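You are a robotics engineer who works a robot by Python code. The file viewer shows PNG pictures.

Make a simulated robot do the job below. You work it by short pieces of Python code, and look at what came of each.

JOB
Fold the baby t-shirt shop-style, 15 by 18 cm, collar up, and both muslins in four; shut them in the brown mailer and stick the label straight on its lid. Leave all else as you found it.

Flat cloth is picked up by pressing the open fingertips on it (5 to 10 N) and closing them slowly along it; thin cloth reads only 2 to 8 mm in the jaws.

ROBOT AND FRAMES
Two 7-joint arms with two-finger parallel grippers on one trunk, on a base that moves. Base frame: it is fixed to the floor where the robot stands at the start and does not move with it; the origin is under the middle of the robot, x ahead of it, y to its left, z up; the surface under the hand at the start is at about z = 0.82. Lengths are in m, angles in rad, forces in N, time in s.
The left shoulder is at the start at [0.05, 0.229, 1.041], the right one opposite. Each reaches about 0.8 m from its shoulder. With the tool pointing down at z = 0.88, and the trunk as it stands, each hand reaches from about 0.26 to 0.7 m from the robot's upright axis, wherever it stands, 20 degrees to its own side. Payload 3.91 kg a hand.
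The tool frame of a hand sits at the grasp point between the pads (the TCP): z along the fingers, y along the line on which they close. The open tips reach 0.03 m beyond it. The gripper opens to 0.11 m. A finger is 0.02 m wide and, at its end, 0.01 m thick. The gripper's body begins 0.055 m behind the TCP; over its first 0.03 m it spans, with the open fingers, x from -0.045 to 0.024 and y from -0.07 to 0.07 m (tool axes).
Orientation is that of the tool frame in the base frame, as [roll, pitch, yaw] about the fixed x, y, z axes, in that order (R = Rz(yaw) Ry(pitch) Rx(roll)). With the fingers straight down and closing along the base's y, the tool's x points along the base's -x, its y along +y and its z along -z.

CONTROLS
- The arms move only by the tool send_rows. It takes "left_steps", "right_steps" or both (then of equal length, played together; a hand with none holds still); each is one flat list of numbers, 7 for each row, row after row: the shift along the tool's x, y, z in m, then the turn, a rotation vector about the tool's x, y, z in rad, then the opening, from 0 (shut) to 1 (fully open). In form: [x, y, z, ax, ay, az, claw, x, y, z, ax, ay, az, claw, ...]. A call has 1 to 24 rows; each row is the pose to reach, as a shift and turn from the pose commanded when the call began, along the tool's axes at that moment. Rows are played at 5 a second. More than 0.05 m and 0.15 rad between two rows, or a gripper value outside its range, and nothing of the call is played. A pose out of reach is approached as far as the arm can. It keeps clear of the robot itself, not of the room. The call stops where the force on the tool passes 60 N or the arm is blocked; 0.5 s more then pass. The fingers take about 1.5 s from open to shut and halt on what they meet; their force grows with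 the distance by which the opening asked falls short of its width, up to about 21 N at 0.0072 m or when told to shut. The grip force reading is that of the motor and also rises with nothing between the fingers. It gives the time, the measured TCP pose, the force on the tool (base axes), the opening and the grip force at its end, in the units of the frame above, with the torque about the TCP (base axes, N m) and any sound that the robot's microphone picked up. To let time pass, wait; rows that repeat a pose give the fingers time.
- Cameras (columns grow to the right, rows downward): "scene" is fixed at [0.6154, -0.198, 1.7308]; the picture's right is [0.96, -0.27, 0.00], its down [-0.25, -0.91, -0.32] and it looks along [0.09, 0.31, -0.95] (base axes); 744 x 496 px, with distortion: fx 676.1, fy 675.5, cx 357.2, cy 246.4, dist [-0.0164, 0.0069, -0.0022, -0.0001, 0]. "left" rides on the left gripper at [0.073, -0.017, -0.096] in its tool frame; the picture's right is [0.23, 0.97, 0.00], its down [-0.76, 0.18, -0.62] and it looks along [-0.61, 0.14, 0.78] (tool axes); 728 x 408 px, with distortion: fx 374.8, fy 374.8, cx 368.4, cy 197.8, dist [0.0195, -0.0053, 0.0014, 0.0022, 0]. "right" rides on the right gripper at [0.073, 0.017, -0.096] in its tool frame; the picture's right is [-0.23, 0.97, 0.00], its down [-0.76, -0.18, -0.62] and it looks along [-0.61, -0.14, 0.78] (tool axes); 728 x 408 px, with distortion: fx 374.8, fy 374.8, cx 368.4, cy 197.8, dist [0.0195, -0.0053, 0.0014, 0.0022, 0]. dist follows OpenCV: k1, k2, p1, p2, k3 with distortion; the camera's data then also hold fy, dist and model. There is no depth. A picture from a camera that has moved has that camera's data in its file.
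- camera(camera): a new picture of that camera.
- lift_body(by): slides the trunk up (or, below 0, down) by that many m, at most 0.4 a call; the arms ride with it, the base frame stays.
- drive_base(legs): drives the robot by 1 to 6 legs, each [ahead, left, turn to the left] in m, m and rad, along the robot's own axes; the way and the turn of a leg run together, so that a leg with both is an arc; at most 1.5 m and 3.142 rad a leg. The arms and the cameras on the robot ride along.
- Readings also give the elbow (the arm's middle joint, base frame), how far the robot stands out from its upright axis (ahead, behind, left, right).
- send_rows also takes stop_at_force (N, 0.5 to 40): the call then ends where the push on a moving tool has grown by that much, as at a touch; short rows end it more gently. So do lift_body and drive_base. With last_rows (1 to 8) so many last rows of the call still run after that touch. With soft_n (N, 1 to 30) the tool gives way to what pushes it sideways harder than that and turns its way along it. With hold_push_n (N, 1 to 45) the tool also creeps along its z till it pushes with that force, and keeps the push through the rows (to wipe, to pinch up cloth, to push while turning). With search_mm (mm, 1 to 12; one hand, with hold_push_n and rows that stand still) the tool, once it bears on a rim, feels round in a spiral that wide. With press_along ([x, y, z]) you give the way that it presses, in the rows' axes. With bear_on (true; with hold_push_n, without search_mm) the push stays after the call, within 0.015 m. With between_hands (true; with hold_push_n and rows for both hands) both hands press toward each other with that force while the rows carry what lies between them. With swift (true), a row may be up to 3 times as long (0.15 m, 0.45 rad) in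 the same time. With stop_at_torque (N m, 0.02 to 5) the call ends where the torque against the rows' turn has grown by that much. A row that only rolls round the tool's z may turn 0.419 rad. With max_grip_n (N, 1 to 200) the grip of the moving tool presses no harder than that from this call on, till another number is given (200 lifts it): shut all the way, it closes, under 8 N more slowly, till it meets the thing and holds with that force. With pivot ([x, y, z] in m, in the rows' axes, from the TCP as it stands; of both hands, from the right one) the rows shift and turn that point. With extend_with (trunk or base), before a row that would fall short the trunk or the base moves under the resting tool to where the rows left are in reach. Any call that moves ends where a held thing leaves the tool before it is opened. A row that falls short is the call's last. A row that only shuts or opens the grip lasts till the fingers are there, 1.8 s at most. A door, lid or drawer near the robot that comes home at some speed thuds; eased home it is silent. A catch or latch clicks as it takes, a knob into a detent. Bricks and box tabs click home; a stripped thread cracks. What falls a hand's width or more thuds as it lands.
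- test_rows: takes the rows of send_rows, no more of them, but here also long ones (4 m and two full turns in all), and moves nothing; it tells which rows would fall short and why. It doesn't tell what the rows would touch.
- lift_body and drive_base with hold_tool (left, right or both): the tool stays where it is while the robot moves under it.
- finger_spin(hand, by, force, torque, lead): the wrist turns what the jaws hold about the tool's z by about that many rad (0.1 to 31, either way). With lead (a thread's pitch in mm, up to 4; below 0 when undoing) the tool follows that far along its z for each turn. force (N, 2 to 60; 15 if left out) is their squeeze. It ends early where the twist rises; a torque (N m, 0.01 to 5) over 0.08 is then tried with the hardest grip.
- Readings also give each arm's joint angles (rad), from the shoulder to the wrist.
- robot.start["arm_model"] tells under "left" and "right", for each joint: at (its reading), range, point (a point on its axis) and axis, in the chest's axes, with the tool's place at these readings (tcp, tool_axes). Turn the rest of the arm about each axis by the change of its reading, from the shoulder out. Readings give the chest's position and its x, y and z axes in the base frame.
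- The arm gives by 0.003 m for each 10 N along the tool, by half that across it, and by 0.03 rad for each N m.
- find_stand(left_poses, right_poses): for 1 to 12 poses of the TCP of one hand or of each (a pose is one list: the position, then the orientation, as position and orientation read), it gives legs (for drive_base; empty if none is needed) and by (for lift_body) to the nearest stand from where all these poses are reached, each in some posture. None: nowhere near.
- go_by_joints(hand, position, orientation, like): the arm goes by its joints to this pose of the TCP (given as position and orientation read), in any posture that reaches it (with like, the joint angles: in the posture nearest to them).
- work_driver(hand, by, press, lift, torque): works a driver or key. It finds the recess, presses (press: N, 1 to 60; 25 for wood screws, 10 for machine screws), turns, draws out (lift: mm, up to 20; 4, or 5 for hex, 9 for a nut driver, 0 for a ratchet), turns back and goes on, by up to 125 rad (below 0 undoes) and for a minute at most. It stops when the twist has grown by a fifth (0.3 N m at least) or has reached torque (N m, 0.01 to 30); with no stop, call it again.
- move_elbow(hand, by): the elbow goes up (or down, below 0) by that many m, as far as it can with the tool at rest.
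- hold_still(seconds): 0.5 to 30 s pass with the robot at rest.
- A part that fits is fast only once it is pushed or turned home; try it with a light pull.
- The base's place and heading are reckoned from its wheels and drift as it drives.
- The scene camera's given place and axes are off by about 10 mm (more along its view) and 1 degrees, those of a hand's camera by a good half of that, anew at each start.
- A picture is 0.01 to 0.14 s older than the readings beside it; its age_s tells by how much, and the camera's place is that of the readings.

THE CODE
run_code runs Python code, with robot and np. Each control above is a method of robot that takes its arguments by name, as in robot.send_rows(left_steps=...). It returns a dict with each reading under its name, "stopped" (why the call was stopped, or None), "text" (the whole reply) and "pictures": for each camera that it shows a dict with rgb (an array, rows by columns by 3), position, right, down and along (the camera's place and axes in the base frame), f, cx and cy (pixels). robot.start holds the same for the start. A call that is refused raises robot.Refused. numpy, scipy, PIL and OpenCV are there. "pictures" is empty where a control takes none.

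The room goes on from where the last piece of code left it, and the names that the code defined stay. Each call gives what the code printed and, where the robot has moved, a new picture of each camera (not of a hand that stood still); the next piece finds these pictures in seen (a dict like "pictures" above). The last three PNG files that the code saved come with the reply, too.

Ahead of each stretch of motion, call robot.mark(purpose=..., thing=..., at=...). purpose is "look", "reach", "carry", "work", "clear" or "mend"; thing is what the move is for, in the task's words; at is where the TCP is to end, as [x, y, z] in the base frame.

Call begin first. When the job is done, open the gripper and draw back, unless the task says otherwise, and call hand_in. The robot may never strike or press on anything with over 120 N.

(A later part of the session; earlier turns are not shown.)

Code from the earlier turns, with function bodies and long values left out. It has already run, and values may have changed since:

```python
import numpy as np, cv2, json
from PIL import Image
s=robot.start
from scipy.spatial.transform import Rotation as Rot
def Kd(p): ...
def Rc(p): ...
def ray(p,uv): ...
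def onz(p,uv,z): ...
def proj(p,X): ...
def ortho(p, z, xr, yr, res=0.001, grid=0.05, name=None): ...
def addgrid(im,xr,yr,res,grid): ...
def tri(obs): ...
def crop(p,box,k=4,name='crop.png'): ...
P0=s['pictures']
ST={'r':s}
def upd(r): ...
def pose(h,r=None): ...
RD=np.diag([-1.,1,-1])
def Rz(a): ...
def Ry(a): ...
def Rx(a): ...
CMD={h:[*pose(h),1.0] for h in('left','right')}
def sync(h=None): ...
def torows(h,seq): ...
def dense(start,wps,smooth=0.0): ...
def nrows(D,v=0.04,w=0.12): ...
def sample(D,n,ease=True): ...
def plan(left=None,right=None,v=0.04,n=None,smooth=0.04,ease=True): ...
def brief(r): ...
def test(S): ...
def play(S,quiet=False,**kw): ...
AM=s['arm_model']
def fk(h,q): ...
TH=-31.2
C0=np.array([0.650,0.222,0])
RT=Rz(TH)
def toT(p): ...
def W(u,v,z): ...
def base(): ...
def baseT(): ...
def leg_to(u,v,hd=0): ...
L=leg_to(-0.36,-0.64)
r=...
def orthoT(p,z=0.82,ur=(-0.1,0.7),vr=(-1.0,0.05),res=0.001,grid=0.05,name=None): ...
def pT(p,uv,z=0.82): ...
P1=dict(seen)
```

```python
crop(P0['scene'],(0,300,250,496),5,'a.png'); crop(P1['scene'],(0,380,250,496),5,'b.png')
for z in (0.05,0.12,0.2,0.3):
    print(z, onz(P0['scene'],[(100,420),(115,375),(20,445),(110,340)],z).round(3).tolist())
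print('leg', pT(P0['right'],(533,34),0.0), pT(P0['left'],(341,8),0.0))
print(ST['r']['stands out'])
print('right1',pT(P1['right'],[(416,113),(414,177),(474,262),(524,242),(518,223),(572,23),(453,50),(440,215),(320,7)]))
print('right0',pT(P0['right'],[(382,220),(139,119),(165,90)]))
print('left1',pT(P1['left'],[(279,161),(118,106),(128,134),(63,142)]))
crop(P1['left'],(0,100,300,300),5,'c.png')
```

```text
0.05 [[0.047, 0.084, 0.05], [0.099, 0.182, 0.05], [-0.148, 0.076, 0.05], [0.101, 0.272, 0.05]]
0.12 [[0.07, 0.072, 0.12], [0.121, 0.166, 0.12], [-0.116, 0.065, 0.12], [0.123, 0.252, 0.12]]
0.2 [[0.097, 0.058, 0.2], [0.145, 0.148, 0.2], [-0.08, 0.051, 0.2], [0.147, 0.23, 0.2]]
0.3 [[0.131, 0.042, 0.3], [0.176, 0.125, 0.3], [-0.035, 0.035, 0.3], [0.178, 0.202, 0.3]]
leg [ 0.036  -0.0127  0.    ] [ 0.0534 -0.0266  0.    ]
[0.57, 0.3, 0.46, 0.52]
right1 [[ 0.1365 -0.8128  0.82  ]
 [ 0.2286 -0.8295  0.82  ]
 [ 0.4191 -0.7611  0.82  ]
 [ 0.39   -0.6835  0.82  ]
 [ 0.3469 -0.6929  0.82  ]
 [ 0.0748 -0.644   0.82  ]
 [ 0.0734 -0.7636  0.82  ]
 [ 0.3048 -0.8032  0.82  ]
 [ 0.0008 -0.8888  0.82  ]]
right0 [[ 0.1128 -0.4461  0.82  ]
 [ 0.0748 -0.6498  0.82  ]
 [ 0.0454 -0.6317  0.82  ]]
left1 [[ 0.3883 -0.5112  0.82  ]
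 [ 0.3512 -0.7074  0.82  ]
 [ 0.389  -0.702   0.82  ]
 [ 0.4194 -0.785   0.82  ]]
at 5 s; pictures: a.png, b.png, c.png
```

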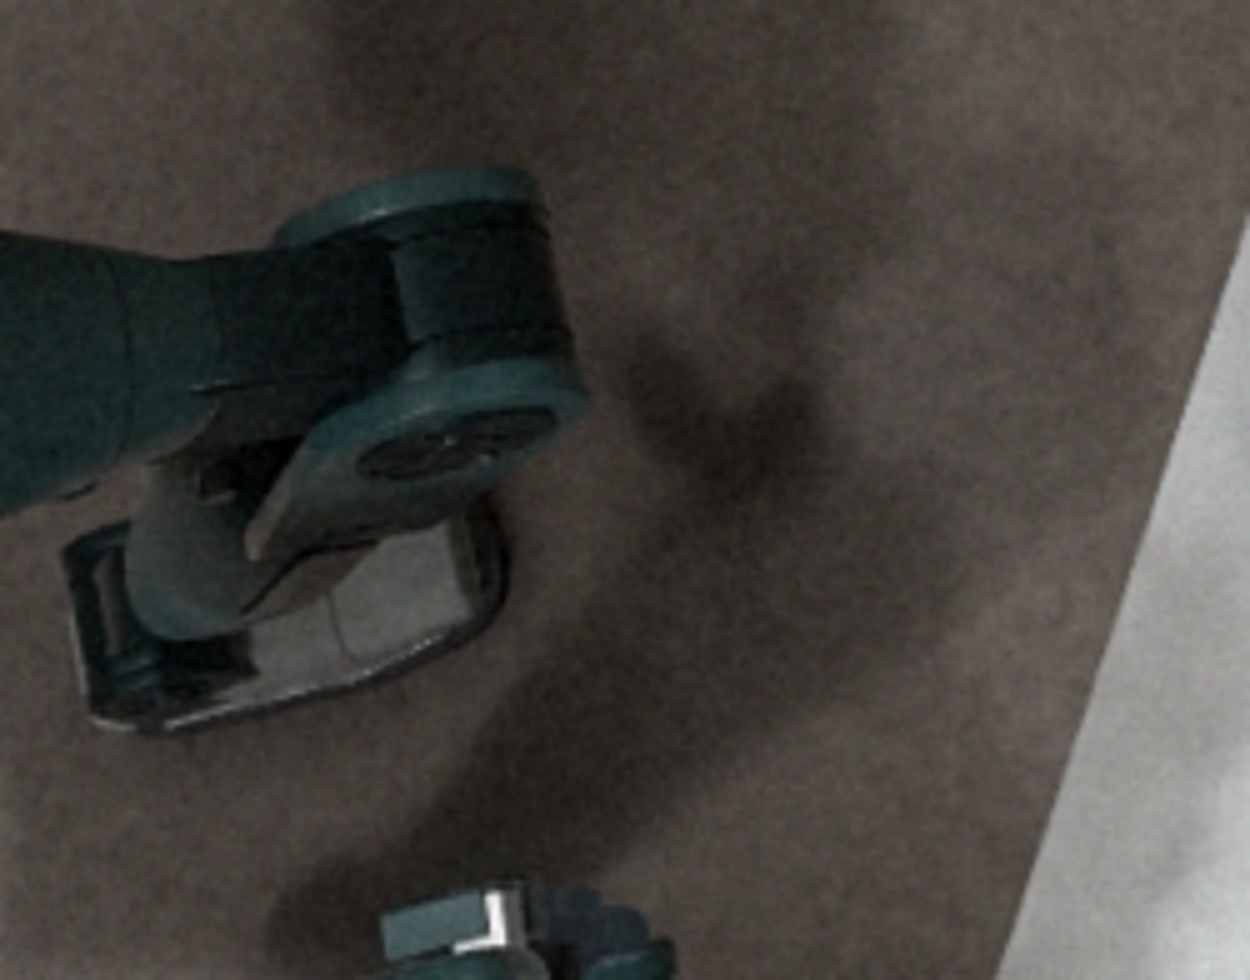

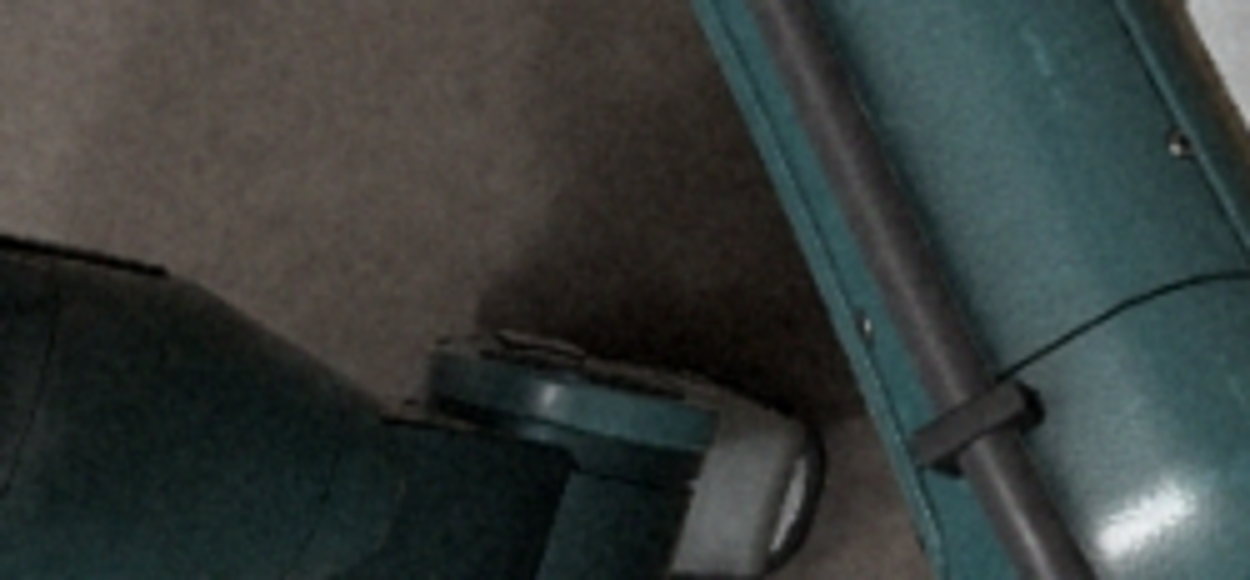

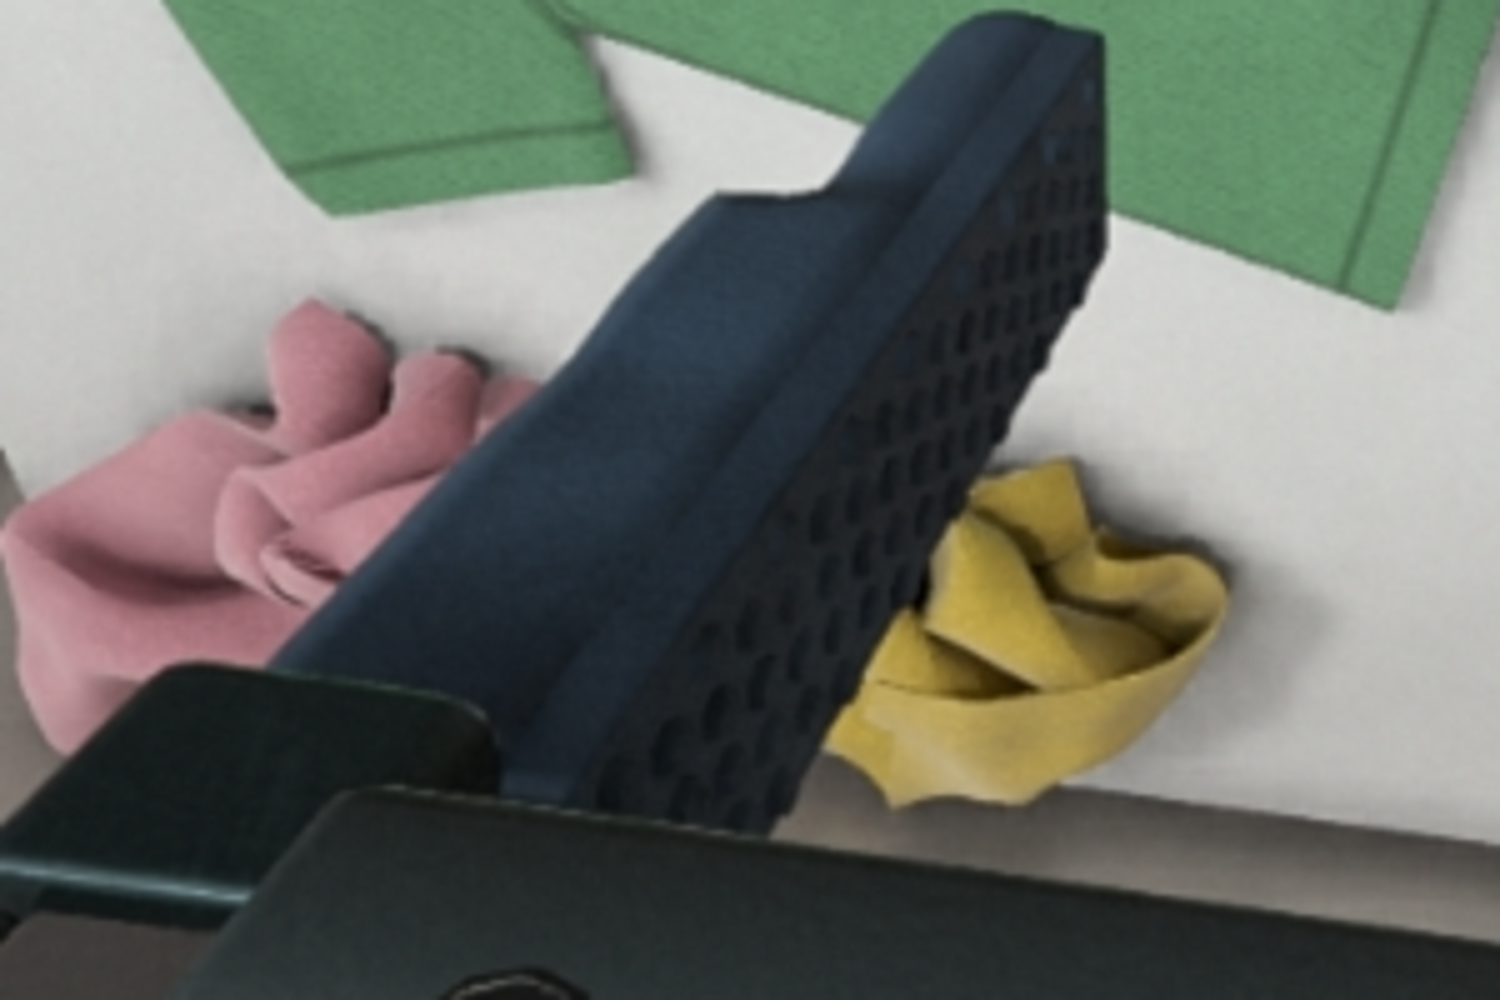

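```python
def ori(hd,lean=0,ld=0):
    # hd: heading of the camera's look in table axes; lean: tips point by that angle toward table heading ld
    return Rz(TH+ld)@Ry(-lean)@Rz(-ld)@Rz(hd)@RD
def tip(u,v,z,hd,g,lean=0,ld=0):
    R=ori(hd,lean,ld); return (W(u,v,z)-0.03*R[:,2],R,g/0.11)
def tipT(h):
    p,R=pose(h); return toT(p+0.03*R[:,2])
def onplaneU(p,uv,u):
    r=ray(p,uv)@RT; o=toT(p['position']); t=(u-o[0])/r[:,0]; return o+r*t[:,None]
print('flap',onplaneU(P1['left'],[(385,205),(388,290),(420,305),(460,162),(712,208)],0.275))
S=plan(left=[tip(0.027,-0.483,0.96,-100.5,0.032)],right=[tip(-0.076,-0.676,0.96,-131,0.032)],v=0.045)
print(len(S['left'])); test(S);
```

```text
flap [[ 0.275  -0.4002  1.0198]
 [ 0.275  -0.4016  1.1027]
 [ 0.275  -0.382   1.1105]
 [ 0.275  -0.3187  0.9297]
 [ 0.275  -0.0217  0.9239]]
20
every row is in reach
at 5 s; pictures: scene
```

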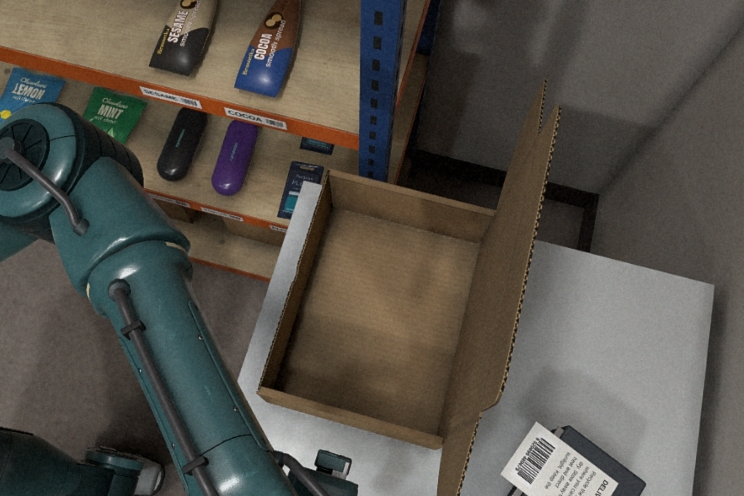

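```python
def mark(purpose,thing,wp): robot.mark(purpose=purpose,thing=thing,at=[float(x) for x in (wp[0] if isinstance(wp,(tuple,list)) and len(wp)==3 and np.ndim(wp[0])==1 else wp)])
mark('reach','baby t-shirt',S['left'][-1])
r=play(S)
print(toT(r['left_elbow']),toT(r['right_elbow']),r['stands out'])
```

```text
t=9.0 stop=None
 left: T=[ 0.0271 -0.483   0.9907] F=[0.3, 0.0, -0.2] open=0.0325 gf=0.1 q=[1.674, 0.803, -1.759, 2.084, 1.576, -1.436, -0.469]
 right: T=[-0.0763 -0.6759  0.9907] F=[-0.4, 0.0, 0.1] open=0.0325 gf=0.1 q=[1.855, 0.333, -1.89, 2.224, -1.484, 1.236, 0.97]
 left joints allow a turn about the tool's z of: [2.443, -3.491]
 right joints allow a turn about the tool's z of: [2.967, -3.84]
[-0.0776 -0.2035  1.2209] [-0.0234 -0.9551  1.2788] [0.44, 0.3, 0.5, 0.38]
at 9 s; pictures: scene, right, left
```

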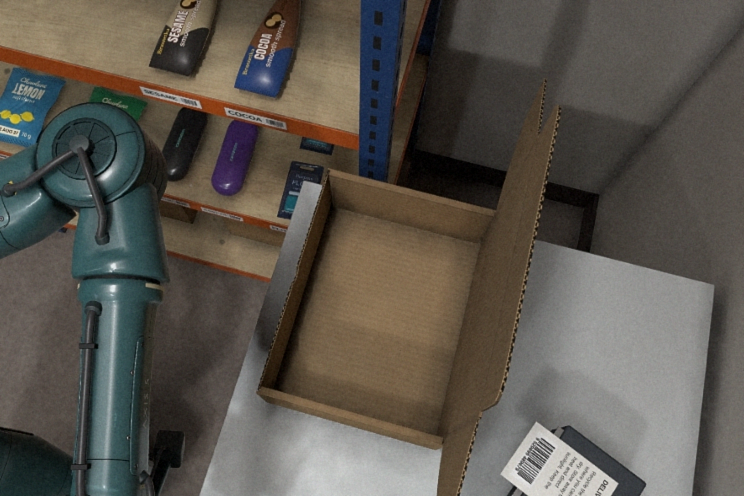

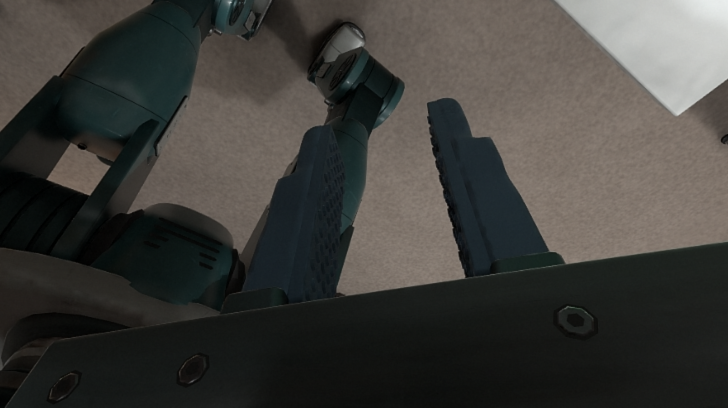

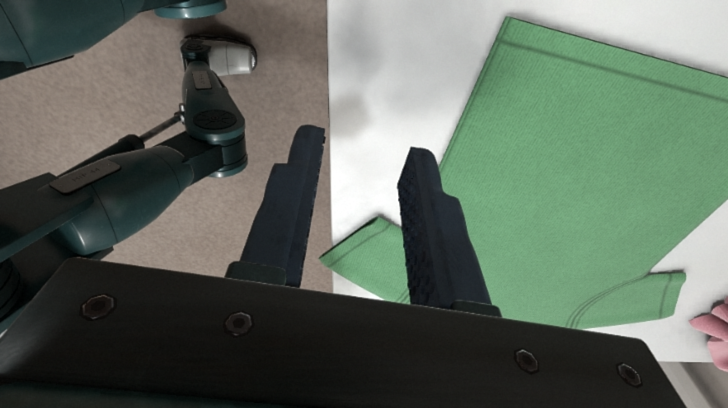

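```python
P2=dict(seen)
for z in(0.7,0.76,0.82,0.88): print(z,pT(P2['right'],[(165,204),(200,212),(230,235),(165,122),(353,228)],z)[:,:2].tolist(), pT(P2['left'],[(112,243),(145,140),(50,176)],z)[:,:2].tolist())
print('knee',tri([(P2['right'],(400,85)),(P2['left'],(243,165))]))
print('corner',pT(P2['right'],(676,115)), pT(P2['left'],[(328,0),(333,285)]))
print(pT(P2['left'],[(507,16),(319,259),(381,215),(650,274),(684,271),(674,315)]))
orthoT(P2['left'],name='a.png',ur=(-0.1,0.6),vr=(-1.0,-0.3));
```

```text
0.7 [[-0.4332, -0.6001], [-0.4199, -0.6429], [-0.4373, -0.6932], [-0.3115, -0.5627], [-0.3232, -0.8285]] [[-0.3273, -0.8162], [-0.2256, -0.6416], [-0.3596, -0.6991]]
0.76 [[-0.3681, -0.6052], [-0.3569, -0.6413], [-0.3716, -0.6838], [-0.2654, -0.5736], [-0.2753, -0.798]] [[-0.2727, -0.7529], [-0.1868, -0.6054], [-0.3, -0.654]]
0.82 [[-0.3031, -0.6102], [-0.2939, -0.6397], [-0.3059, -0.6743], [-0.2193, -0.5844], [-0.2273, -0.7675]] [[-0.2181, -0.6897], [-0.148, -0.5692], [-0.2404, -0.6089]]
0.88 [[-0.238, -0.6153], [-0.2309, -0.6381], [-0.2402, -0.6649], [-0.1732, -0.5953], [-0.1794, -0.737]] [[-0.1635, -0.6264], [-0.1092, -0.5331], [-0.1808, -0.5638]]
knee (array([ 0.0678, -0.3782,  0.4899]), [array([-3.1,  2.8]), array([3.7, 0.4])])
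corner [ 0.0148 -0.9     0.82  ] [[ 0.0012 -0.4604  0.82  ]
 [ 0.0014 -0.7462  0.82  ]]
[[ 0.1178 -0.4646  0.82  ]
 [-0.0127 -0.7044  0.82  ]
 [ 0.0478 -0.6406  0.82  ]
 [ 0.3399 -0.7099  0.82  ]
 [ 0.3725 -0.7033  0.82  ]
 [ 0.4048 -0.7805  0.82  ]]
at 9 s; pictures: a.png
```

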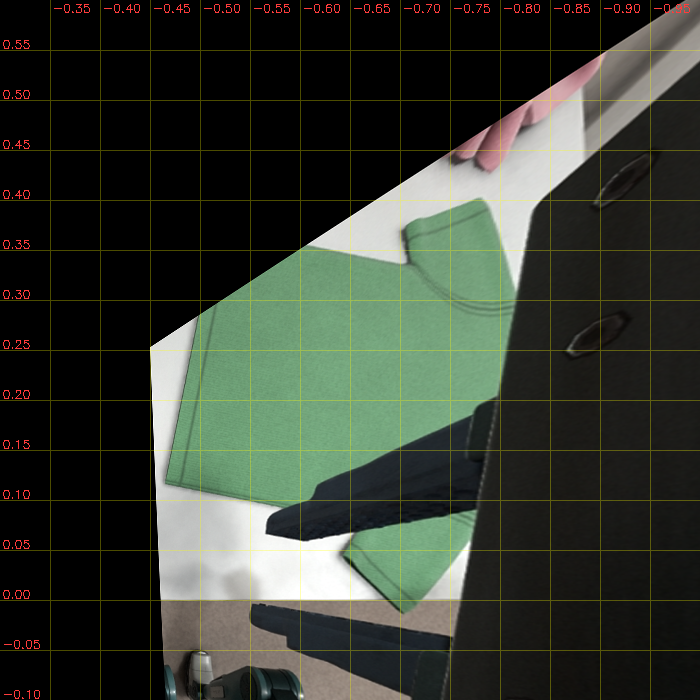

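```python
def toolpose_from_cam(h,p):
    return None
CAMN={}
for h in('left','right'):
    p,R=pose(h,s); c=P0[h]
    CAMN[h]=(R.T@(c['position']-p), Rc(c)@R)
    print(h,CAMN[h])
def toolcam(h,c):
    d=dict(c); d['position']=CAMN[h][0]; d['right'],d['down'],d['along']=CAMN[h][1]; return d
def showfing(h,c,op,box,k=6):
    tc=toolcam(h,c)
    im=np.array(Image.fromarray((255*(c['rgb']/255.)**0.55).astype(np.uint8)).crop(box).resize(((box[2]-box[0])*k,(box[3]-box[1])*k),Image.BICUBIC))
    for sy in(-1,1):
        pts=[[0.01,sy*op/2,0],[0.01,sy*op/2,0.03],[-0.01,sy*op/2,0.03],[-0.01,sy*op/2,0]]
        uv=(proj(tc,pts)+0.5-np.array(box[:2]))*k
        cv2.polylines(im,[uv.astype(np.int32)],False,(255,0,0),1)
    return im
a=showfing('left',P2['left'],0.0325,(260,90,480,240)); b=showfing('right',P2['right'],0.0325,(270,70,490,220))
Image.fromarray(a).save('a.png');Image.fromarray(b).save('b.png')
a=showfing('left',P1['left'],0.11,(150,80,570,240),3); b=showfing('right',P1['right'],0.11,(180,50,600,210),3)
Image.fromarray(np.vstack([a,b])).save('c.png')
```

```text
left (array([ 0.0717, -0.0179, -0.0954]), array([[ 0.229 ,  0.9734, -0.0008],
       [-0.7614,  0.1786, -0.6232],
       [-0.6065,  0.1433,  0.7821]]))
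right (array([ 0.0727,  0.0165, -0.0949]), array([[-0.2257,  0.9742,  0.0007],
       [-0.7622, -0.1761, -0.6229],
       [-0.6067, -0.1412,  0.7823]]))
at 9 s; pictures: a.png, b.png, c.png
```

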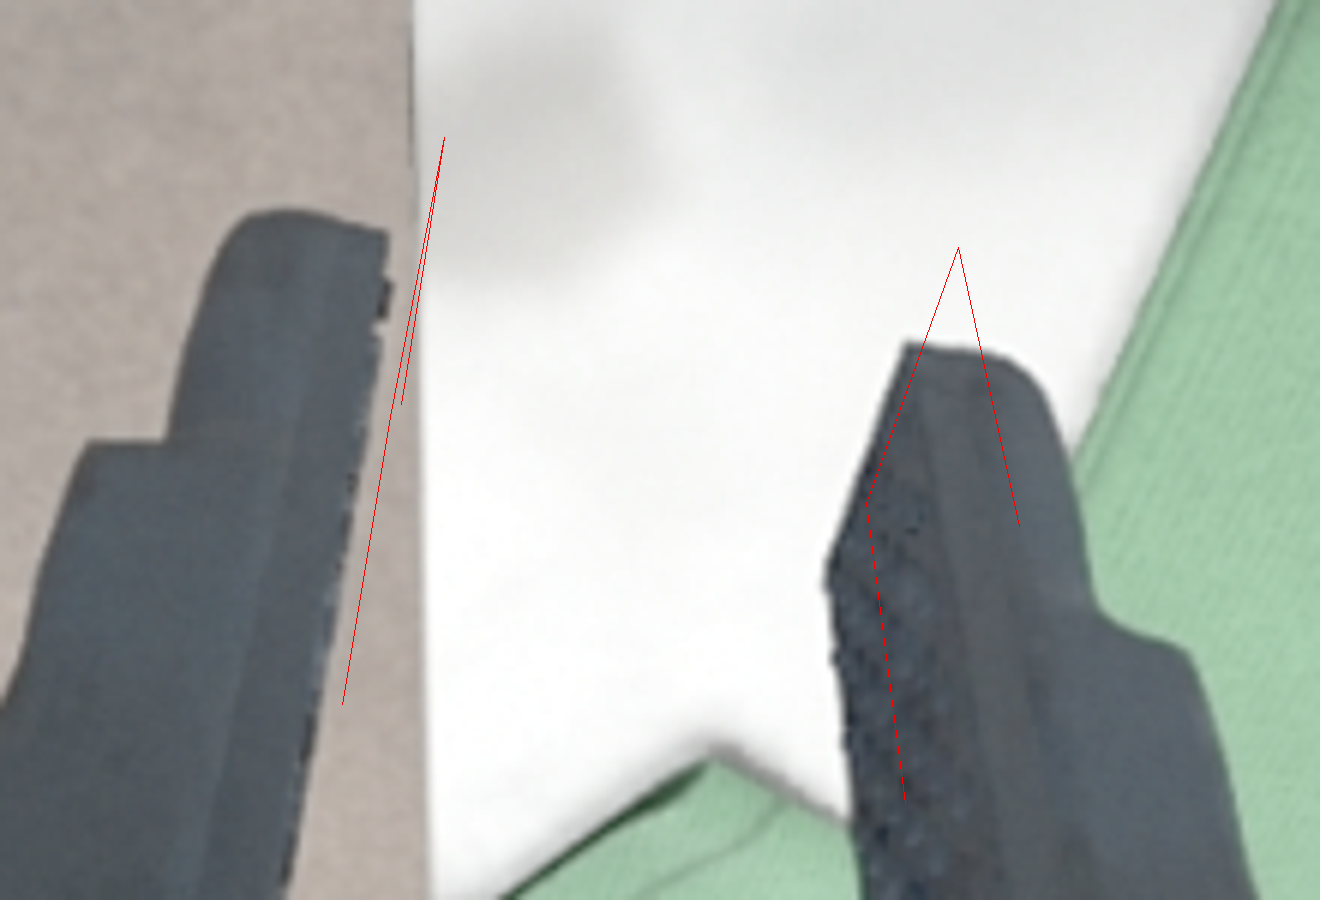

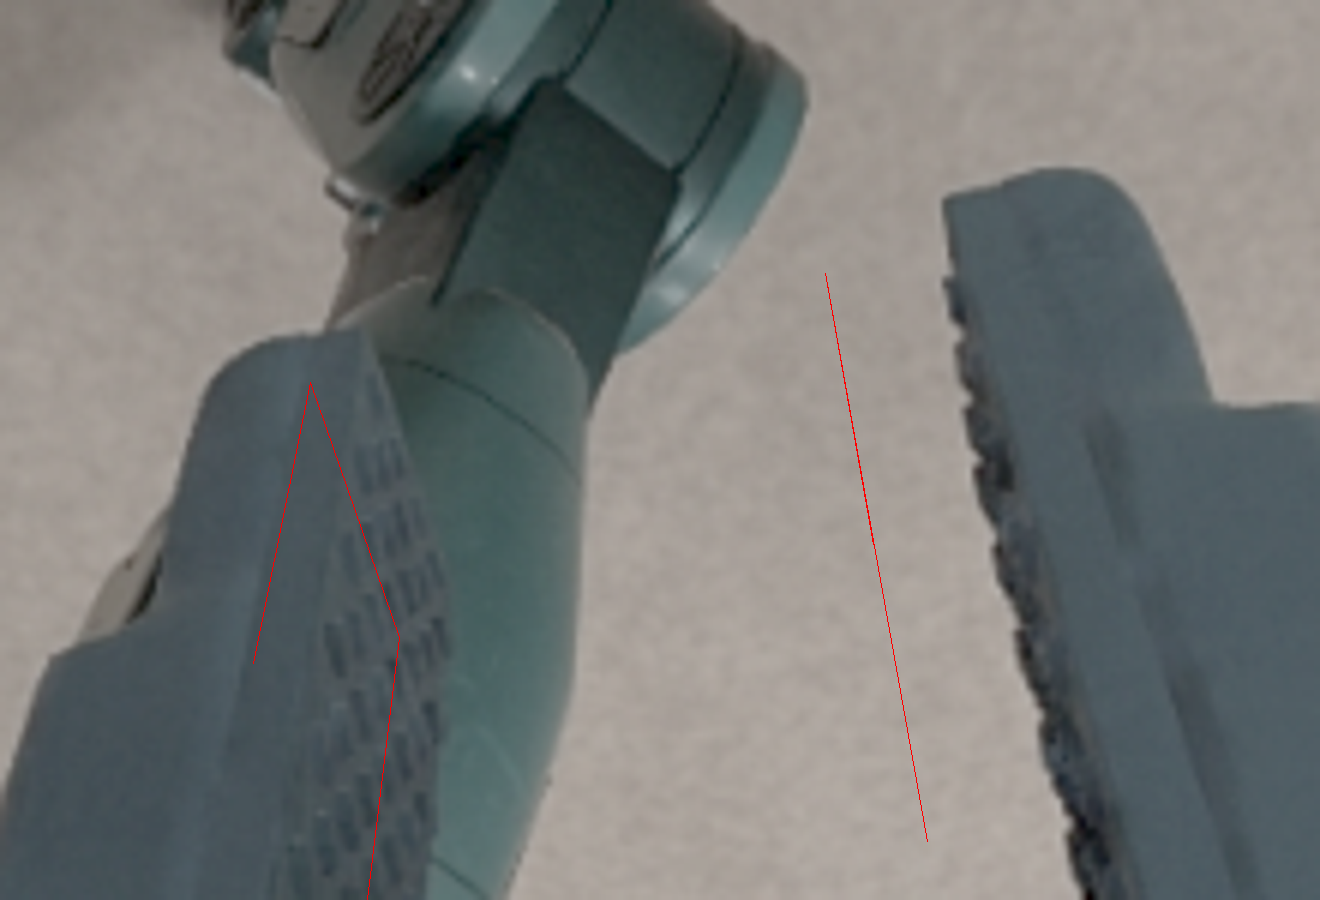

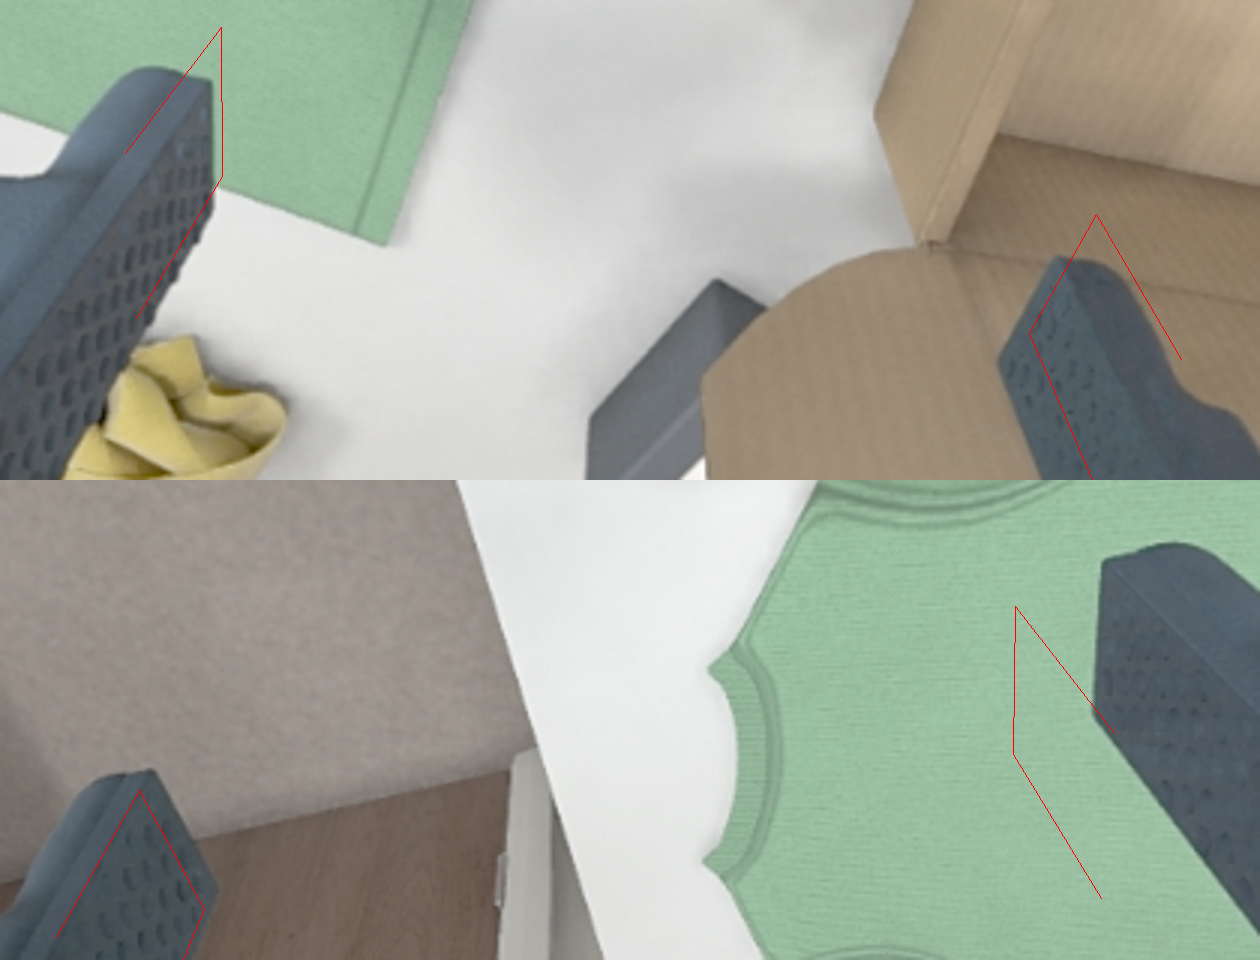

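```python
mark('reach','baby t-shirt',tip(0.147,-0.483,0.96,-100.5,0.032))
r=upd(robot.drive_base(legs=[[0.12,0,0]])); sync(); brief(r); print(baseT())
```

```text
t=10.6 stop=None
 left: T=[ 0.15   -0.4848  0.9907] F=[-0.1, 0.0, 0.0] open=0.0325 gf=0.1 q=[1.674, 0.801, -1.759, 2.084, 1.576, -1.438, -0.468]
 right: T=[ 0.0471 -0.6774  0.9908] F=[0.3, -0.1, 0.3] open=0.0325 gf=0.1 q=[1.855, 0.335, -1.89, 2.225, -1.484, 1.236, 0.967]
[-0.2352 -0.642  -0.7137]
at 11 s; pictures: scene, right, left
```

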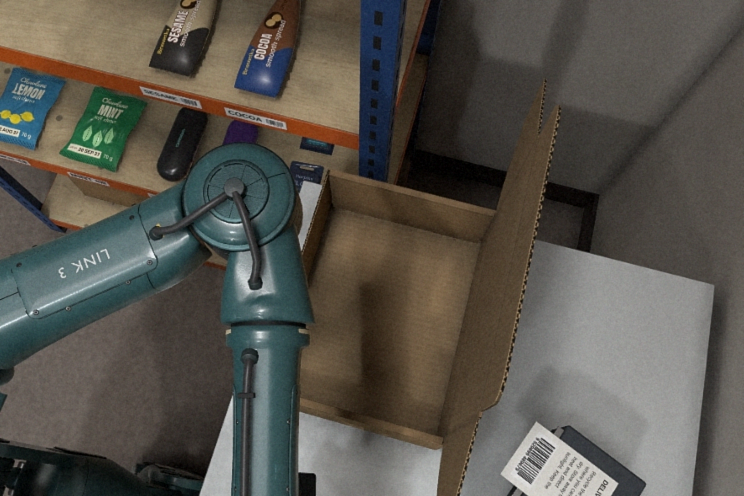

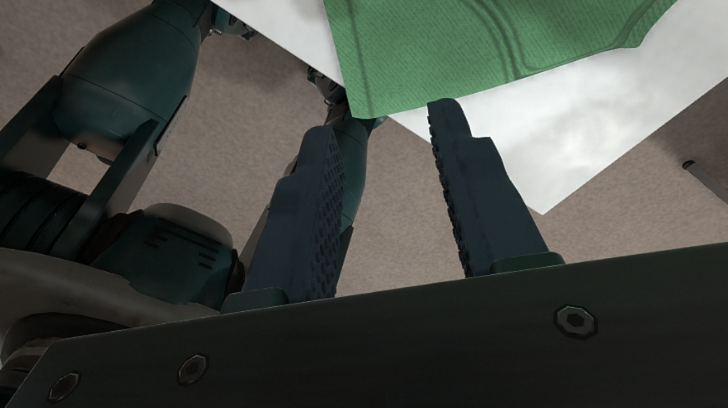

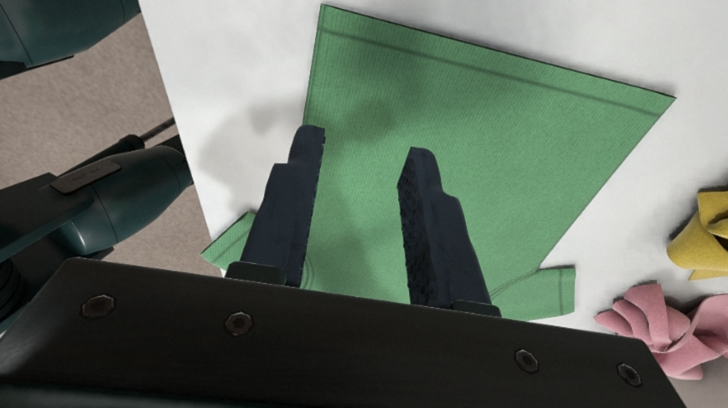

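```python
P3=dict(seen)
from scipy.optimize import least_squares
FO={'left':[(-1,1,.0325,324.2,128.3),(1,1,.0325,410.5,146.3),(1,-1,.0325,397.0,185.3),(-1,1,.11,220.2,106.2),(-1,-1,.11,220.8,148.8),(1,1,.11,501.8,164.8),(1,-1,.11,482.2,200.2)],
'right':[(1,1,.0325,426.7,102.8),(-1,1,.0325,329.8,123.8),(-1,-1,.0325,344.5,165.3),(-1,1,.11,230.5,145.5),(-1,-1,.11,252.2,186.2),(1,1,.11,546.8,76.8),(1,-1,.11,543.8,127.8)]}
# name: list of (pics,cam,stand,uv)
OB={'hemN':[(P0,'right',0,(382.5,220)),(P2,'left',1,(506.5,15.5)),(P3,'left',2,(321,3.5))],
'hemF':[(P1,'left',1,(278.5,161.5)),(P3,'left',2,(677,97))],
'pitN':[(P0,'right',0,(138,119)),(P1,'right',1,(572,23))],
'pitF':[(P1,'right',1,(518,223)),(P1,'left',1,(117,106)),(P2,'left',1,(649,273)),(P3,'left',2,(537,269))],
'cufNl':[(P0,'right',0,(165.5,90)),(P2,'left',1,(381,215)),(P3,'left',2,(249,211))],
'cufNu':[(P2,'left',1,(318.5,259)),(P3,'left',2,(200.5,255)),(P3,'right',2,(352,117))],
'cufFl':[(P1,'right',1,(524,242)),(P1,'left',1,(127,134.5)),(P2,'left',1,(685,271)),(P3,'left',2,(575,266))],
'cufFu':[(P1,'right',1,(472,262.5)),(P1,'left',1,(64,142.5)),(P2,'left',1,(674,315)),(P3,'left',2,(574,311))],
'colN':[(P1,'right',1,(415.5,113)),(P3,'right',2,(637,47))],
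'shN':[(P1,'right',1,(453,51)),(P3,'right',2,(524,76))],
'tabR':[(P1,'right',1,(319.5,7)),(P2,'right',1,(676,115)),(P3,'right',2,(543,214))],
'tabL':[(P0,'left',0,(357,187)),(P0,'scene',-1,(303.5,182))],
'boxFRb':[(P0,'right',0,(570,197))],
}
EDGE=[(P0,'right',0,(105,0)),(P0,'right',0,(544,128)),(P0,'left',0,(100,0)),(P0,'left',0,(357,187)),(P2,'left',1,(327,0)),(P2,'left',1,(332,230)),(P3,'left',2,(139,0)),(P3,'left',2,(208,235)),(P3,'right',2,(212,0)),(P3,'right',2,(543,214)),(P2,'right',1,(553,0)),(P2,'right',1,(676,115)),(P0,'scene',-1,(303.5,182)),(P0,'scene',-1,(200,495))]
OB.pop('boxFRb')
names=list(OB)
def corr(c,d,st=None):
    R=Rc(c); e=dict(c); pos=np.array(c['position'])+R.T@d[:3]; R2=Rot.from_rotvec(d[3:]).as_matrix()@R
    if st is not None:
        Q=Rz(np.degrees(st[2])); pos=Q@pos+np.array([st[0],st[1],0]); R2=R2@Q.T
    e['position']=pos; e['right'],e['down'],e['along']=R2; return e
def unpack(x):
    return {'left':x[0:6],'right':x[6:12],'scene':x[12:18]},{0:x[18:21],1:x[21:24],2:np.zeros(3),-1:None},x[24:27],x[27:30],x[30:].reshape(-1,3)
def res(x):
    D,SS,fg,tb,X=unpack(x); o=[]
    for h in FO:
        c=corr(toolcam(h,P0[h]),D[h])
        for sy,sx,op,a,b in FO[h]: o+=list((proj(c,[sx*fg[0],sy*(op/2+fg[1]),fg[2]])[0]-[a,b])/1.0)
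        o+=list(D[h][:3]/0.005)+list(D[h][3:]/0.01)
    o+=list(D['scene'][:3]/0.01)+list(D['scene'][3:]/0.015)
    o+=list(SS[0]/[0.006,0.006,0.008])+list(SS[1]/[0.004,0.003,0.005])
    o+=[(fg[0]-0.01)/0.001,fg[1]/0.001,(fg[2]-0.03)/0.001,(tb[0]-0.82)/0.005]
    for n,Xi in zip(names,X):
        for P,h,st,uv in OB[n]:
            c=corr(P[h],D[h],SS[st]); dist=np.linalg.norm(Xi-c['position'])
            o+=list((proj(c,Xi)[0]-uv)/np.hypot(1,0.002*375/dist))
        o.append((Xi[2]-tb[0]-(0 if n.startswith('tab') else 0.004))/(0.0005 if n.startswith('tab') else 0.003))
    for P,h,st,uv in EDGE:
        t=(onz(corr(P[h],D[h],SS[st]),uv,tb[0])-C0)@RT; o.append((t[0]-tb[1]-tb[2]*t[1])/0.002)
    return np.array(o)
X0=[onz(OB[n][0][0][OB[n][0][1]],OB[n][0][3],0.82) for n in names]
x0=np.r_[np.zeros(24),0.01,0,0.03,0.82,0,0,np.ravel(X0)]
sol=least_squares(res,x0,x_scale=0.01,loss='soft_l1'); DC,SS,fg,tb,X=unpack(sol.x)
print(DC,SS,fg,tb,np.sqrt(np.mean(sol.fun**2)),np.abs(sol.fun).max())
for n,Xi in zip(names,X): print(n,toT(Xi))
print(np.round(sol.fun,1))
```

```text
{'left': array([ 0.0023, -0.0052, -0.0076,  0.0075, -0.005 , -0.0001]), 'right': array([-0.0035,  0.0028,  0.0076, -0.001 ,  0.0111, -0.0039]), 'scene': array([ 0.0007, -0.0017, -0.0001, -0.0041, -0.0013,  0.0005])} {0: array([ 0.0027, -0.0023, -0.0085]), 1: array([-0.0004, -0.0022,  0.0021]), 2: array([0., 0., 0.]), -1: None} [0.0095 0.001  0.0299] [ 0.8187  0.0021 -0.0032] 0.5678467741060026 2.0841118632238533
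hemN [ 0.1219 -0.4581  0.8216]
hemF [ 0.3852 -0.5088  0.8229]
pitN [ 0.0799 -0.6571  0.8226]
pitF [ 0.348  -0.7064  0.8218]
cufNl [ 0.0514 -0.6374  0.8227]
cufNu [-0.0091 -0.6993  0.8239]
cufFl [ 0.3852 -0.6997  0.8228]
cufFu [ 0.4158 -0.7788  0.8232]
colN [ 0.1378 -0.8236  0.8231]
shN [ 0.0805 -0.7759  0.8234]
tabR [ 0.0054 -0.8974  0.8187]
tabL [ 0.0018 -0.001   0.8187]
[ 0.5  0.   0.5 -0.2  0.5 -1.6 -0.3  0.4 -0.4  1.2 -0.2 -0.  -0.1 -0.4  0.5 -1.  -1.5  0.7 -0.5 -0.   0.1 -0.1  0.4  0.2  0.3  2.1 -0.1  0.4 -0.1
 -0.2 -0.4 -0.7 -0.2 -0.2 -0.7  0.6  1.5 -0.1  1.1 -0.4  0.1 -0.2 -0.  -0.3 -0.1  0.   0.5 -0.4 -1.1 -0.1 -0.7  0.4 -0.5  1.  -0.1 -0.3 -0.3  0.4
  0.  -0.1 -0.4 -0.  -0.4 -0.1  0.1 -0.1 -0.1  0.  -0.  -0.1  0.1  0.1 -0.   0.4  0.4 -0.1  0.1 -0.4  0.2  0.1 -0.2 -0.3  0.2  0.1 -0.6  0.4  0.4
 -0.1 -0.  -0.4 -0.1 -0.7 -0.1  1.2 -1.   0.4 -0.5 -0.6  0.3 -0.3  0.9  0.1 -0.3  0.3  0.  -0.3  0.   0.9  0.1 -0.3  0.3 -0.   0.3  0.2 -0.  -0.4
  0.2 -0.1  0.1 -0.5  1.2 -1.7 -0.   0.2  0.2 -0.4  0.6 -0.  -0.2  0.2 -0.1 -0.1  0.1 -0.1 -0.1 -0.   0.6 -1.5  1.6 -0.3  0.3  0.8  0.8 -0.4 -1.6
  0.5 -1.2 -0.1 -0.1 -0. ]
at 11 s; pictures: none, as the robot has not moved
```

```python
ZT=0.8187
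def fix(P): return {h:corr(c,DC[h]) for h,c in P.items()}
def snap(*hs):
    out={}
    for h in hs: out[h]=corr(robot.camera(camera=h)['pictures'][h],DC[h])
    return out
SH0=np.array([0.2535,-0.4835]); SHa=-101.0
def ab(a,b):
    t=np.radians(SHa); return SH0+a*np.array([np.cos(t),np.sin(t)])+b*np.array([-np.sin(t),np.cos(t)])
def toab(uv):
    t=np.radians(SHa); d=np.array(uv)[...,:2]-SH0; return np.stack([d@np.array([np.cos(t),np.sin(t)]),d@np.array([-np.sin(t),np.cos(t)])],-1)
print(ab(0.025,-0.113),ab(0.238,-0.175))
wl=tip(*ab(0.025,-0.113),0.831,-101,0.032); wr=tip(*ab(0.238,-0.175),0.831,-134,0.032)
S=plan(left=[wl],right=[wr],v=0.028); mark('reach','baby t-shirt',wl); r=play(S)
```

```text
[ 0.1378 -0.4865] [ 0.0363 -0.6837]
t=12.1 stop=None
 left: T=[ 0.1376 -0.4871  0.8606] F=[-0.1, -0.1, -0.1] open=0.0325 gf=0.1 q=[1.426, 0.74, -1.916, 2.002, 1.274, -1.223, -0.421]
 right: T=[ 0.0366 -0.6836  0.8607] F=[-0.3, 0.2, 0.4] open=0.0325 gf=0.1 q=[1.592, 0.255, -2.145, 2.138, -1.881, 1.086, 1.14]
 left joints allow a turn about the tool's z of: [2.618, -3.491]
 right joints allow a turn about the tool's z of: [2.443, -4.363]
at 12 s; pictures: scene, right, left
```

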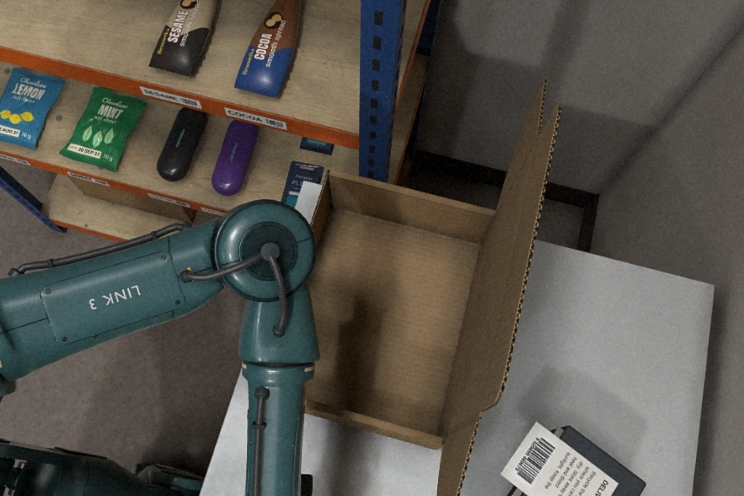

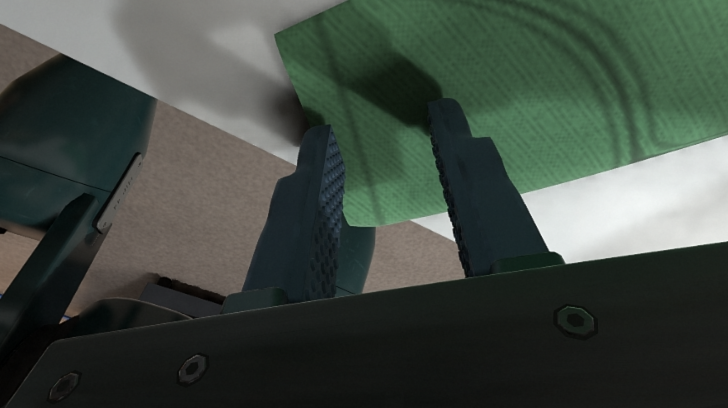

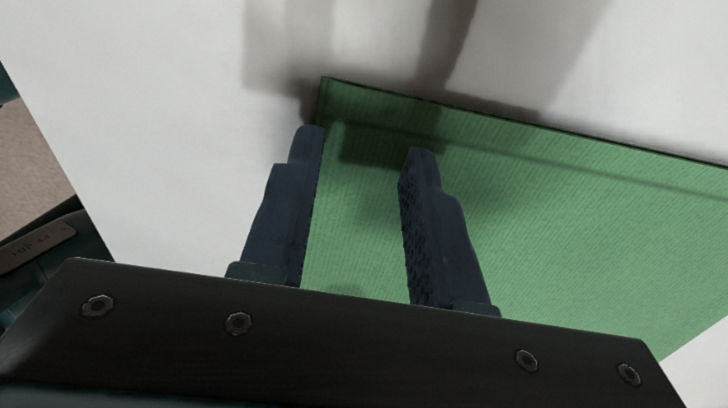

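```python
def hv(hd): return RT@np.array([np.cos(np.radians(hd)),np.sin(np.radians(hd)),0])
def pinch(hands,dz=0.007,push=7,nclose=6,npre=3,nend=3):
    # hands: {h: heading toward which the hand shifts while closing (or None)}
    S={}
    for h,hd in hands.items():
        p,R,g=CMD[h]; w=g*0.11; seq=[]
        for i in range(npre): seq.append((p+np.array([0,0,-dz]),R,g))
        for i in range(1,nclose+1):
            f=i/nclose; sh=np.zeros(3) if hd is None else hv(hd)*min(w*f,w-0.004)/2
            seq.append((p+np.array([0,0,-dz])+sh,R,g*(1-f)))
        seq+= [seq[-1]]*nend
        S[h]=seq
    r=play(S,hold_push_n=push)
    for h in hands: print(h,'tip',tipT(h))
    return r
mark('work','baby t-shirt',tip(*ab(0.025,-0.099),0.821,-101,0))
r=pinch({'left':-11,'right':-44}); print(r['text'])
```

```text
t=19.5 stop=None
 left: T=[ 0.1506 -0.4895  0.8506] F=[-0.6, 0.8, 7.0] open=0.0059 gf=4.3 q=[1.405, 0.716, -1.909, 1.937, 1.272, -1.204, -0.452]
 right: T=[ 0.0461 -0.6931  0.8552] F=[0.2, 1.0, 7.6] open=0.0056 gf=2.7 q=[1.585, 0.291, -2.159, 2.122, -1.894, 1.07, 1.094]
 left_mean force: [-0.57, 0.76, 6.87]
 right_mean force: [0.17, 1.07, 7.22]
 left joints allow a turn about the tool's z of: [2.618, -4.014]
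 right joints allow a turn about the tool's z of: [2.443, -4.189]
left tip [ 0.1508 -0.4895  0.8206]
right tip [ 0.0461 -0.6929  0.8252]
t: 19.5
left_position: [0.5253, -0.2747, 0.8506]
left_orientation: [3.136, 0.0, 0.836]
left_force: [-0.6, 0.8, 7.0]
left_mean force: [-0.57, 0.76, 6.87]
left_ft_torque: [0.04, -0.02, 0.01]
left_opening: 0.0059
left_grip_force: 4.3
left_joint angles: [1.405, 0.716, -1.909, 1.937, 1.272, -1.204, -0.452]
left_elbow: [0.5841, -0.0022, 1.153]
right_position: [0.3304, -0.3947, 0.8552]
right_orientation: [-3.14, -0.004, 0.26]
right_force: [0.2, 1.0, 7.6]
right_mean force: [0.17, 1.07, 7.22]
right_ft_torque: [0.1, -0.01, 0.01]
right_opening: 0.0056
right_grip_force: 2.7
right_joint angles: [1.585, 0.291, -2.159, 2.122, -1.894, 1.07, 1.094]
right_elbow: [0.256, -0.646, 1.194]
left joints allow a turn about the tool's z of: [2.618, -4.014]
right joints allow a turn about the tool's z of: [2.443, -4.189]
trunk travel left (down, up): [-0.421, 0.082]
robot x, y, heading: [0.1168, -0.2056, -0.557]
stands out: [0.45, 0.3, 0.48, 0.37]
chest position: [0.1149, -0.2033, 1.2001]
chest axes: [[0.8505, -0.526, 0.0009], [0.526, 0.8505, 0.0], [-0.0008, 0.0005, 1.0]]
at 20 s; pictures: scene, right, left
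```

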